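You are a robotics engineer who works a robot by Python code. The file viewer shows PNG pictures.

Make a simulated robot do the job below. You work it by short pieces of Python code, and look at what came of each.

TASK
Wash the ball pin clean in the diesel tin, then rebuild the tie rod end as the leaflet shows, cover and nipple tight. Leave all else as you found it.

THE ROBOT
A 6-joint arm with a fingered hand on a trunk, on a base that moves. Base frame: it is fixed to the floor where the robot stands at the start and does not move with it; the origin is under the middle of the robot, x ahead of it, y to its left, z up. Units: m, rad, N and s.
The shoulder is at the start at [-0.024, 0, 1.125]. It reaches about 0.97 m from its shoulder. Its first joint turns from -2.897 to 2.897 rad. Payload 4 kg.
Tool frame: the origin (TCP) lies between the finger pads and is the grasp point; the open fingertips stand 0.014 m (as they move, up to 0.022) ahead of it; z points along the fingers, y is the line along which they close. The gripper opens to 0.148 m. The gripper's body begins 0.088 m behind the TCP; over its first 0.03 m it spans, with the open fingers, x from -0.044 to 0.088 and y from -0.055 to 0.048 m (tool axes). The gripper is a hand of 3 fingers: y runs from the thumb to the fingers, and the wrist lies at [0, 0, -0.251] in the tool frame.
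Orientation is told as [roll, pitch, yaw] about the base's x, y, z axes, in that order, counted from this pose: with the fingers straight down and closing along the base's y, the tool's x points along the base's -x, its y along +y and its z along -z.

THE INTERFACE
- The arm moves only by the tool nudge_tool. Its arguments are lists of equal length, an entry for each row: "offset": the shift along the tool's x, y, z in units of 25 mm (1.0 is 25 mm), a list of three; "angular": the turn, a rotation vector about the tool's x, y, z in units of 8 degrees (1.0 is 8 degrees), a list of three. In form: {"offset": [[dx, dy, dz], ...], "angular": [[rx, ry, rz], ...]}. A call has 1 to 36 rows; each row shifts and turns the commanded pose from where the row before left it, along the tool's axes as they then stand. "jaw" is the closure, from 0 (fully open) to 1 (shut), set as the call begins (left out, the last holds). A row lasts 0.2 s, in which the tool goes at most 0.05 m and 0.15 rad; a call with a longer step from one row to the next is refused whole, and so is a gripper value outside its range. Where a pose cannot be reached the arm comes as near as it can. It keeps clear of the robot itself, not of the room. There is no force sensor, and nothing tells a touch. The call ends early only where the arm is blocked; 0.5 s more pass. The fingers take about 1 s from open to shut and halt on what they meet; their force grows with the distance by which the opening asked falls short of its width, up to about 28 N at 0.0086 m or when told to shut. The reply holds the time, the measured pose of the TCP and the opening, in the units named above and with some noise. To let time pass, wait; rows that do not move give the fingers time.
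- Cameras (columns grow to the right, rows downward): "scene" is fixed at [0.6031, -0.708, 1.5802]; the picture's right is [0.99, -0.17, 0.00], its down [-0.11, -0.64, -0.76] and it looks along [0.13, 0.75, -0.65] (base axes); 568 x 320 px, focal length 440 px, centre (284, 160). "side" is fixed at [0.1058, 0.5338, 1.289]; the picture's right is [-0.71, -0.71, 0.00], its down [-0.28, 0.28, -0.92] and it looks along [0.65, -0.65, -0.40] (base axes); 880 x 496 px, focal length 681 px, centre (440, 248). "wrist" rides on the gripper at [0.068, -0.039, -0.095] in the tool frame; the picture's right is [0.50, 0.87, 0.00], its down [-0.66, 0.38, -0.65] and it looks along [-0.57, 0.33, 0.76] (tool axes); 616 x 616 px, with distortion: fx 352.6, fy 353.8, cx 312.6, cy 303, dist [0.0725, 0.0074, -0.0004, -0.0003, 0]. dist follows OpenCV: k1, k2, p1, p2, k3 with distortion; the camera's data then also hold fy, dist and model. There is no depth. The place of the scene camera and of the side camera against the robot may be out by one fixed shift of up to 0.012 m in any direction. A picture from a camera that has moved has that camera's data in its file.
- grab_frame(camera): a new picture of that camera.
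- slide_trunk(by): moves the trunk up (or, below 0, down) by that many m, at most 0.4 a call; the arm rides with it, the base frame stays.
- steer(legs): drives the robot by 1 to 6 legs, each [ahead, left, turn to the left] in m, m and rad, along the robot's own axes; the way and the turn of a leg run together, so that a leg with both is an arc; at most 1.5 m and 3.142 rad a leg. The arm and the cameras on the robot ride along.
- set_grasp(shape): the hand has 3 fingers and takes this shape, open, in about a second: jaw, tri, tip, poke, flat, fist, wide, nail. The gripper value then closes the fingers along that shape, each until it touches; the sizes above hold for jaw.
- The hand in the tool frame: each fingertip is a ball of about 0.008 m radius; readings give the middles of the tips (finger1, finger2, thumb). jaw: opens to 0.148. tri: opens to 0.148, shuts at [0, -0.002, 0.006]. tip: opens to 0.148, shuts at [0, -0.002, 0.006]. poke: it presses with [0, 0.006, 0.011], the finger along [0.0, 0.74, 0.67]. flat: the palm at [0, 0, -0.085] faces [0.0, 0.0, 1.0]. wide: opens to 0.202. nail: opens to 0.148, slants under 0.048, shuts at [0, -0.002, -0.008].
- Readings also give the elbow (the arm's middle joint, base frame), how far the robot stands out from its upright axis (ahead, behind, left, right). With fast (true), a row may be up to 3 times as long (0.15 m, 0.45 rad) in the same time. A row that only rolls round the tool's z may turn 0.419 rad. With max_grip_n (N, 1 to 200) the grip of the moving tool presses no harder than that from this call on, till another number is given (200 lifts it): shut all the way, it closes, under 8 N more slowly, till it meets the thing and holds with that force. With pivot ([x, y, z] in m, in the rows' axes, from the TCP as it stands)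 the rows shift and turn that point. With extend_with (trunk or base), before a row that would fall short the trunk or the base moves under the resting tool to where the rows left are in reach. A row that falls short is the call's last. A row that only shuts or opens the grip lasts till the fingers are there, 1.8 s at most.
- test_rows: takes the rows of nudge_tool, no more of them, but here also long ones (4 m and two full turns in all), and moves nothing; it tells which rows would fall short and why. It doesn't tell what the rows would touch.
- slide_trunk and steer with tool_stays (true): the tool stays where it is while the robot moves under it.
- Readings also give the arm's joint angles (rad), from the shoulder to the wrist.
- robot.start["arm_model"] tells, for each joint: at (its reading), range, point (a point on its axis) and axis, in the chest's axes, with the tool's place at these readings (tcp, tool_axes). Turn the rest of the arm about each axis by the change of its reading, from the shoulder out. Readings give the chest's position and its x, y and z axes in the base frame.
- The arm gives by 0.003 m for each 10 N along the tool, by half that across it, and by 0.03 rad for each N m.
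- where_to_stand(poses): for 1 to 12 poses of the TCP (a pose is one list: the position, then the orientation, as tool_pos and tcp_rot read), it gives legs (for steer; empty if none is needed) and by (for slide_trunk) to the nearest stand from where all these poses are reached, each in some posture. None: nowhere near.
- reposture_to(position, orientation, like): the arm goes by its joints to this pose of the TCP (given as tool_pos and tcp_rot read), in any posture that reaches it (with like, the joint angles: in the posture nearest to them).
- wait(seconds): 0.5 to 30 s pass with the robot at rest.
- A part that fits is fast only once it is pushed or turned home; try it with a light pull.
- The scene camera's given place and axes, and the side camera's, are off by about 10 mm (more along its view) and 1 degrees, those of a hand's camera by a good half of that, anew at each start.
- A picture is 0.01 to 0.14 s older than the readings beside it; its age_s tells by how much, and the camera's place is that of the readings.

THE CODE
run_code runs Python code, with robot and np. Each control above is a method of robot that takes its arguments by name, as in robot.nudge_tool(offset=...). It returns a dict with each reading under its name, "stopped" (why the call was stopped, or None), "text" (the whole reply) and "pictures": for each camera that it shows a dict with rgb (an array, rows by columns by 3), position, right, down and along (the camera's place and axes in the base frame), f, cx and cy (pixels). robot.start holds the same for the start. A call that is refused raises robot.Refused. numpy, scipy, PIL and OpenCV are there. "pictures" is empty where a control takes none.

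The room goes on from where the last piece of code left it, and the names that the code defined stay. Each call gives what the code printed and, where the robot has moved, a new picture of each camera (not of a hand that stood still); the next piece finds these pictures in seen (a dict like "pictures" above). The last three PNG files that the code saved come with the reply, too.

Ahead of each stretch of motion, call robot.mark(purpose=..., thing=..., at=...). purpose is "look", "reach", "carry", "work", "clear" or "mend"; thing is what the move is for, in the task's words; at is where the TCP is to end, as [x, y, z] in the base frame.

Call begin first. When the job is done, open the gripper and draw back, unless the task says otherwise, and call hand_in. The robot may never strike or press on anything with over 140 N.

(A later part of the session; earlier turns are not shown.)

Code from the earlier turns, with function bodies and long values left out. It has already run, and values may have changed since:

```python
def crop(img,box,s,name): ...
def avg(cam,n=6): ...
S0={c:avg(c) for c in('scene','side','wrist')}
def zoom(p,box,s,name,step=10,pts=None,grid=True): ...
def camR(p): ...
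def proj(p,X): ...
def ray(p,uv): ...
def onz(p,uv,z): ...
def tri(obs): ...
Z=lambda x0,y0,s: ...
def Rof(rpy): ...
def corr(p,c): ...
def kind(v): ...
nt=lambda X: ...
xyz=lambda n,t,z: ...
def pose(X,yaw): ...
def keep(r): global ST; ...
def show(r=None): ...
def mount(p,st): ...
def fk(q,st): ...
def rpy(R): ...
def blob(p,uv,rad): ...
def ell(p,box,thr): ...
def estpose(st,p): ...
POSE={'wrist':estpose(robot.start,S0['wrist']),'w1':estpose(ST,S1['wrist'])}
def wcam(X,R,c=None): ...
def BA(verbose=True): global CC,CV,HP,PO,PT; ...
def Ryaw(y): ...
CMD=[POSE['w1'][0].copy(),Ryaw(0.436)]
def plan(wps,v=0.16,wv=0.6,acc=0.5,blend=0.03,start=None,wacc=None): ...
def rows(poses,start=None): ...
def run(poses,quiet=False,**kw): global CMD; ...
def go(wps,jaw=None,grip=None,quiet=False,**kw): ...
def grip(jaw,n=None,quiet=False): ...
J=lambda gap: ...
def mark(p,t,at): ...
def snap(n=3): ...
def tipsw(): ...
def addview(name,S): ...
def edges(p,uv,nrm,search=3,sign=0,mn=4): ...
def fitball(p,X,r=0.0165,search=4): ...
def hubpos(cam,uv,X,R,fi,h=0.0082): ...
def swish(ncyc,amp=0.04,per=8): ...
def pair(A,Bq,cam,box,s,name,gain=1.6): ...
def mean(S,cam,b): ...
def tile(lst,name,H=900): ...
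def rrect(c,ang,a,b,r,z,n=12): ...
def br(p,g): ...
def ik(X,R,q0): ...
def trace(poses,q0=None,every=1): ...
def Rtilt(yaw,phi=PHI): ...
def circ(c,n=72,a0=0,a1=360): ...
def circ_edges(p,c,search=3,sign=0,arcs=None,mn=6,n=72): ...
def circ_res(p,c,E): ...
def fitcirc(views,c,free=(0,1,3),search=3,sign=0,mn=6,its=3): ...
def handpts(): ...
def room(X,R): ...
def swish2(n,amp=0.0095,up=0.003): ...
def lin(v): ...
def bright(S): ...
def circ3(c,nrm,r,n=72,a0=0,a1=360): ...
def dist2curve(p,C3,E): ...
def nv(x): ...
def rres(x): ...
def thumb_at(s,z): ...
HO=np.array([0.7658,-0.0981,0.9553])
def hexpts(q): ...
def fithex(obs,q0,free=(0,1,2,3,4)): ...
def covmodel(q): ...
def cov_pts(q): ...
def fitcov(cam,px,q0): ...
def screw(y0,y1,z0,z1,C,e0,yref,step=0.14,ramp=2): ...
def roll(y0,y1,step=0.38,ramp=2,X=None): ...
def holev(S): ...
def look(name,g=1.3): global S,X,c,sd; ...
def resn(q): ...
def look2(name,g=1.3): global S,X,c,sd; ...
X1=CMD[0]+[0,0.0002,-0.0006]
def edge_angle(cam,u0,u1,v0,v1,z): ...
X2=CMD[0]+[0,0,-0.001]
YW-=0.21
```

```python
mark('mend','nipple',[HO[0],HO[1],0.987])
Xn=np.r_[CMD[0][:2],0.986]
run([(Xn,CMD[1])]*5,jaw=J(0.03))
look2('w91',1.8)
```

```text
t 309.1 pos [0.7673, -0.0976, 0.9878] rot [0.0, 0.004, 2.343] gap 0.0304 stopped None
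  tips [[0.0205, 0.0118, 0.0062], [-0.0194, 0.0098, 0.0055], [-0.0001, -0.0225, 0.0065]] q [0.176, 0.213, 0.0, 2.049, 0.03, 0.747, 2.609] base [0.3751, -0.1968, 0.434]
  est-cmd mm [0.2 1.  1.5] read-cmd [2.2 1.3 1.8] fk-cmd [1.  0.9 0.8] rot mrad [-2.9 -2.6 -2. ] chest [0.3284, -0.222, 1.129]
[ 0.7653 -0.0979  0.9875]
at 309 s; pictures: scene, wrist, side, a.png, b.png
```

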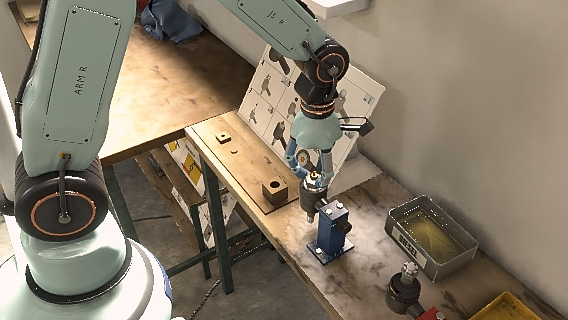

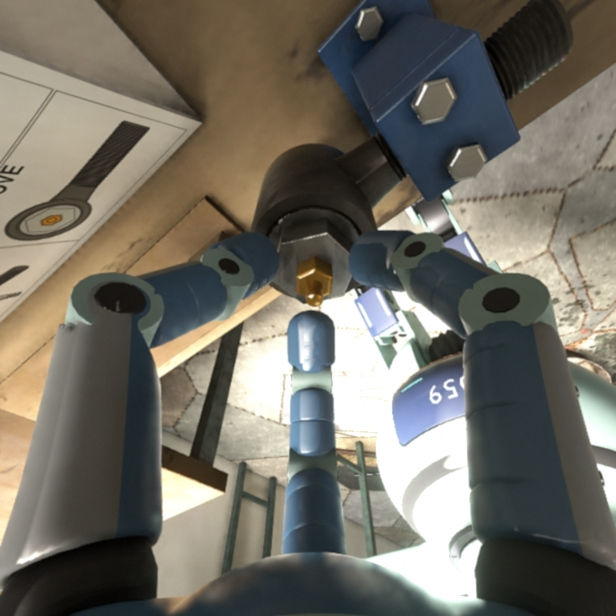

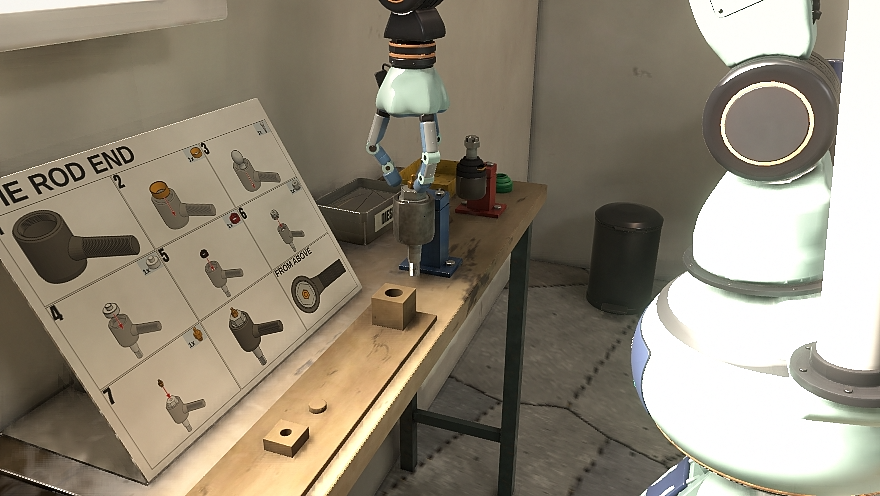

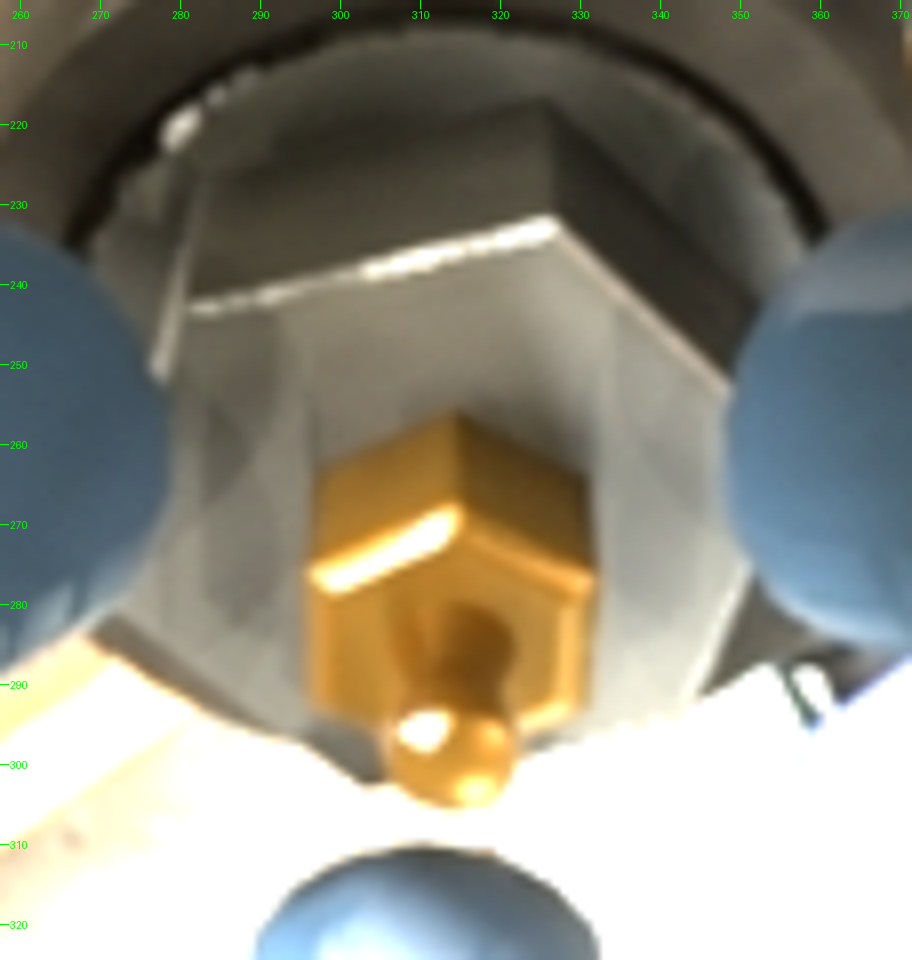

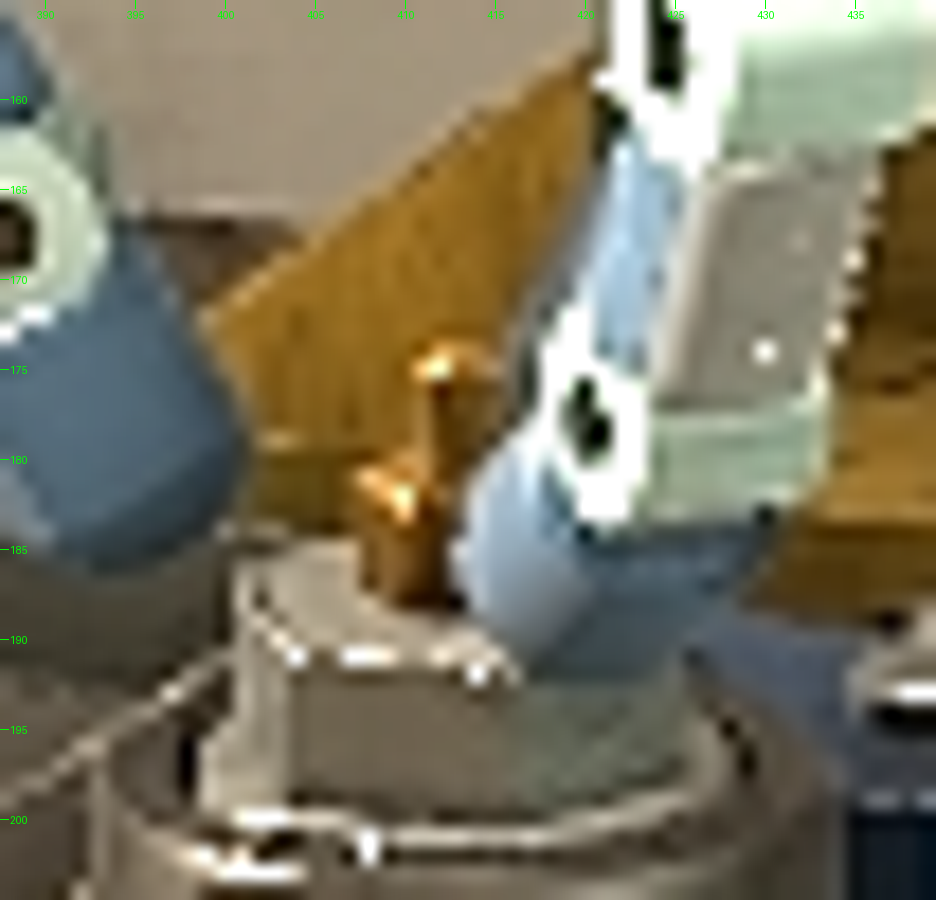

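```python
def nipang(k,px):
    Xk=POSE[k][0]; q,e=fithex([(CV[k],px)],[Xk[0],Xk[1],0.978,0.0081,0],free=(0,1,3,4)); return q.round(4),np.degrees(q[4]).round(1),e
print('w70',nipang('w70',[(302,276.5),(323,276),(333,290.5),(292.5,291.5)]))
print('w84',nipang('w84',[(305,273.5),(325.5,273),(335.5,287),(294,287.5)]))
print('w88',nipang('w88',[(303.5,274.7),(324.7,274.3),(335,288.7),(293.7,289)]))
print('w91',nipang('w91',[(295.7,276),(314.7,267.3),(332,276.3),(331,294),(296.7,293.7)]))
print('start of thread: hand yaw',np.degrees(rpy(POSE['w67'][1])[2]).round(1),' hex offset at pick-up',np.degrees(0.4423-(rpy(POSE['w60'][1])[2]%(np.pi/3))).round(1))
for k,px in (('w91',[(280.5,243.5),(327,232.7)]),('w84',[(314.5,233)]),):
    if len(px)>1:
        P2=np.array([onz(CV[k],p,0.9693) for p in px]); d=P2[1]-P2[0]; print('cover edge',k,np.degrees(np.arctan2(d[1],d[0]))%60,' was',(-151.5)%60)
```

```text
w70 (array([ 0.7653, -0.096 ,  0.978 ,  0.008 ,  1.0091]), np.float64(57.8), np.float64(0.21))
w84 (array([ 0.7659, -0.0981,  0.978 ,  0.0079,  1.0199]), np.float64(58.4), np.float64(0.35))
w88 (array([ 0.7653, -0.0985,  0.978 ,  0.008 ,  0.8171]), np.float64(46.8), np.float64(0.1))
w91 (array([ 0.7647, -0.0981,  0.978 ,  0.0082,  0.7566]), np.float64(43.3), np.float64(0.52))
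start of thread: hand yaw 45.5  hex offset at pick-up 0.9
cover edge w91 28.762774743233948  was 28.5
at 309 s; pictures: none, as the robot has not moved
```

```python
X0=CMD[0]; tg=X0+[-0.06,-0.03,0.13]
mark('clear','tie rod end',tg)
go([(X0+[0,0,0.06],None),(tg,None)],v=0.14,blend=0.04,jaw=0)
S=snap(5); c=addview('w92',S)
sd=dict(CV['side'],rgb=S['side']['rgb'])
zoom(br(sd,1.3),(375,160,470,290),7,'a.png',grid=False)
pair(S0,S,'side',(240,110,560,470),2.2,'b.png',1.0)
pair(S0,S,'scene',(180,20,568,320),1.9,'c.png',1.0)
```

```text
t 311.0 pos [0.7055, -0.1277, 1.1172] rot [-0.002, 0.004, 2.343] gap 0.1478 stopped None
  tips [[0.0711, 0.0406, 0.006], [-0.071, 0.0406, 0.0061], [-0.0001, -0.0819, 0.0061]] q [0.225, -0.131, 0.0, 2.072, 0.031, 1.07, 2.567] base [0.3752, -0.1968, 0.434]
  est-cmd mm [-0.3  1.4  1.7] read-cmd [0.4 1.2 1.2] fk-cmd [0.4 1.5 0.5] rot mrad [-1.7 -3.9 -1.9] chest [0.3286, -0.2219, 1.129]
at 311 s; pictures: scene, wrist, side, a.png, b.png, c.png
```

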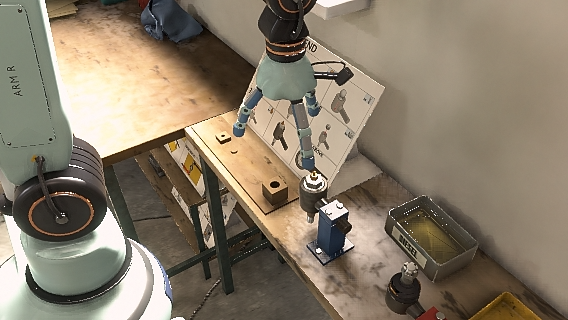

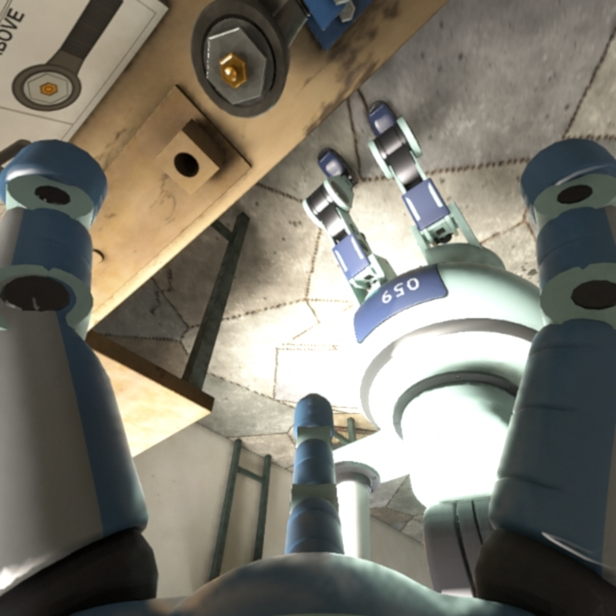

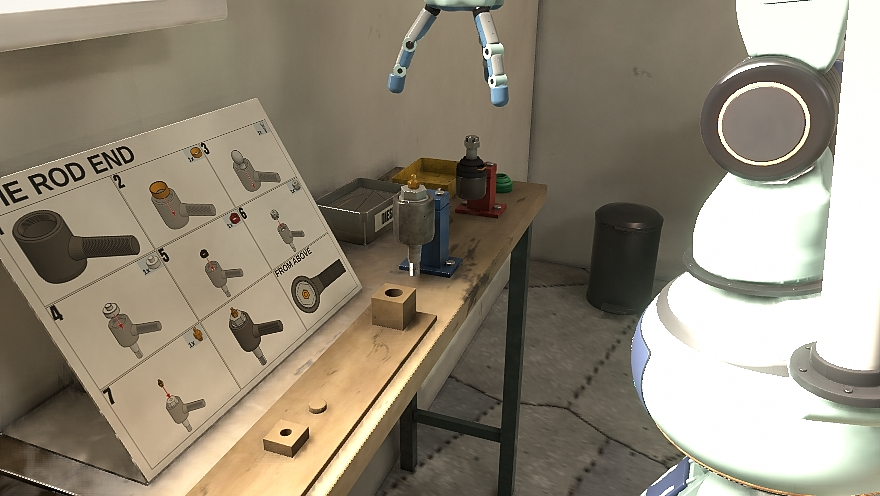

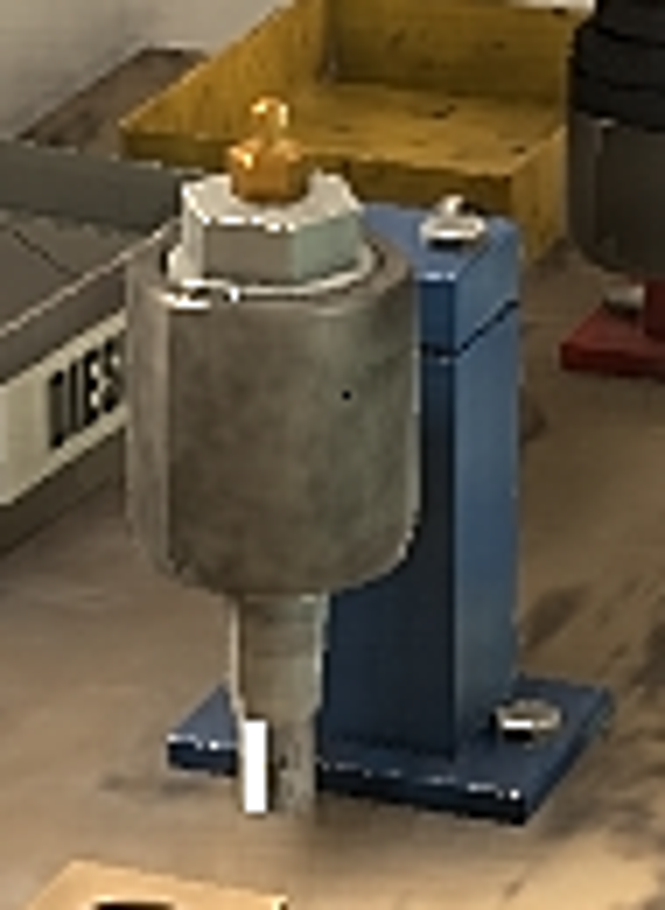

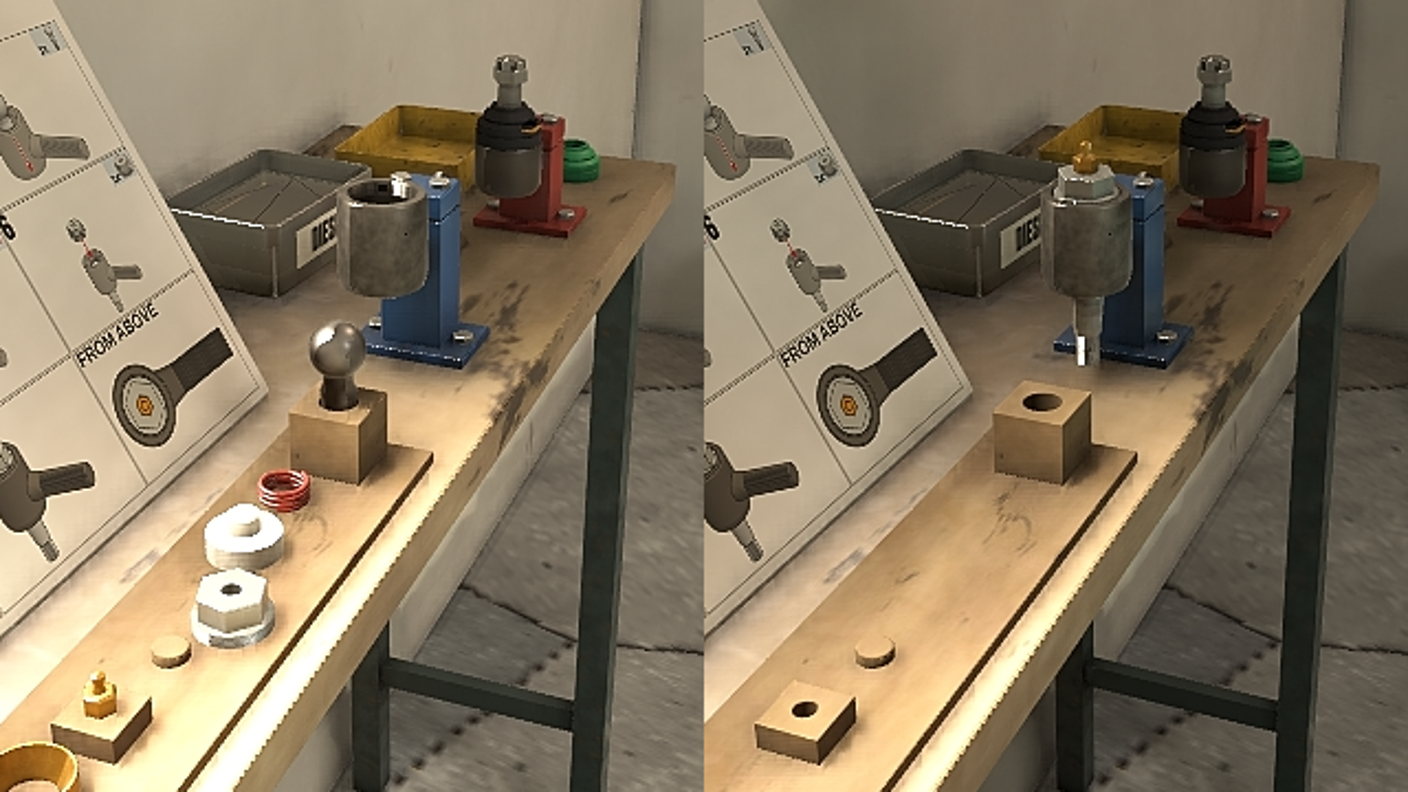

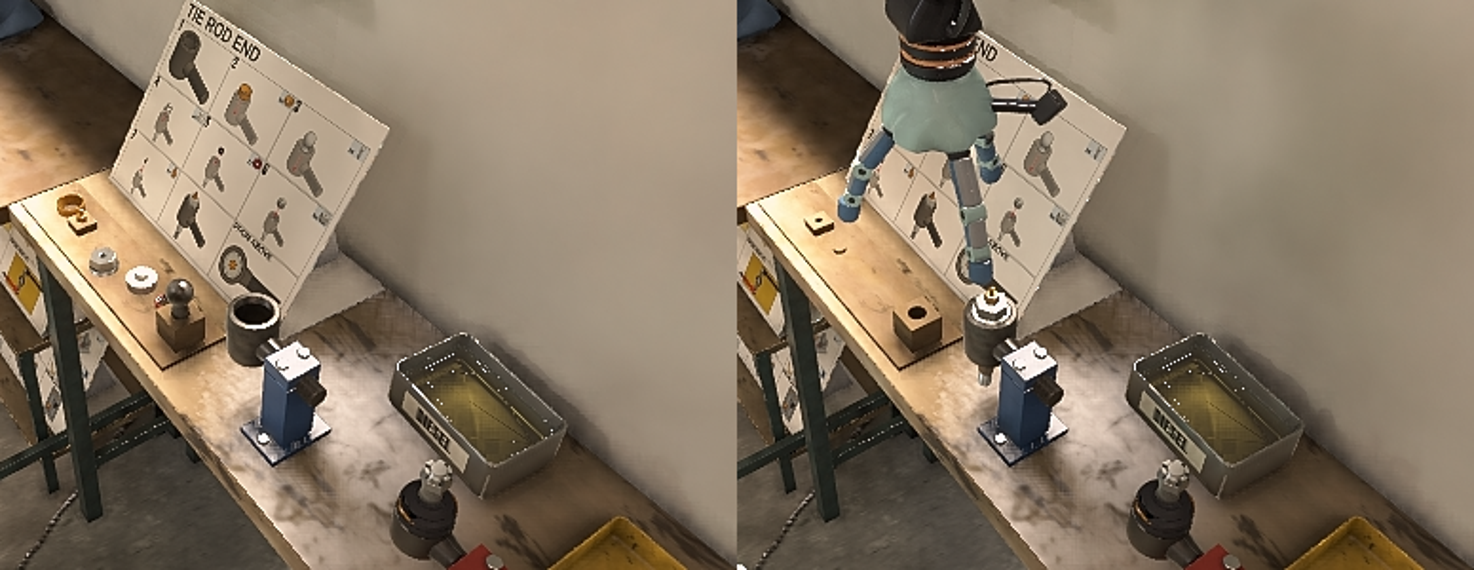

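Request:
hand_in()

```text
Handed in.
```

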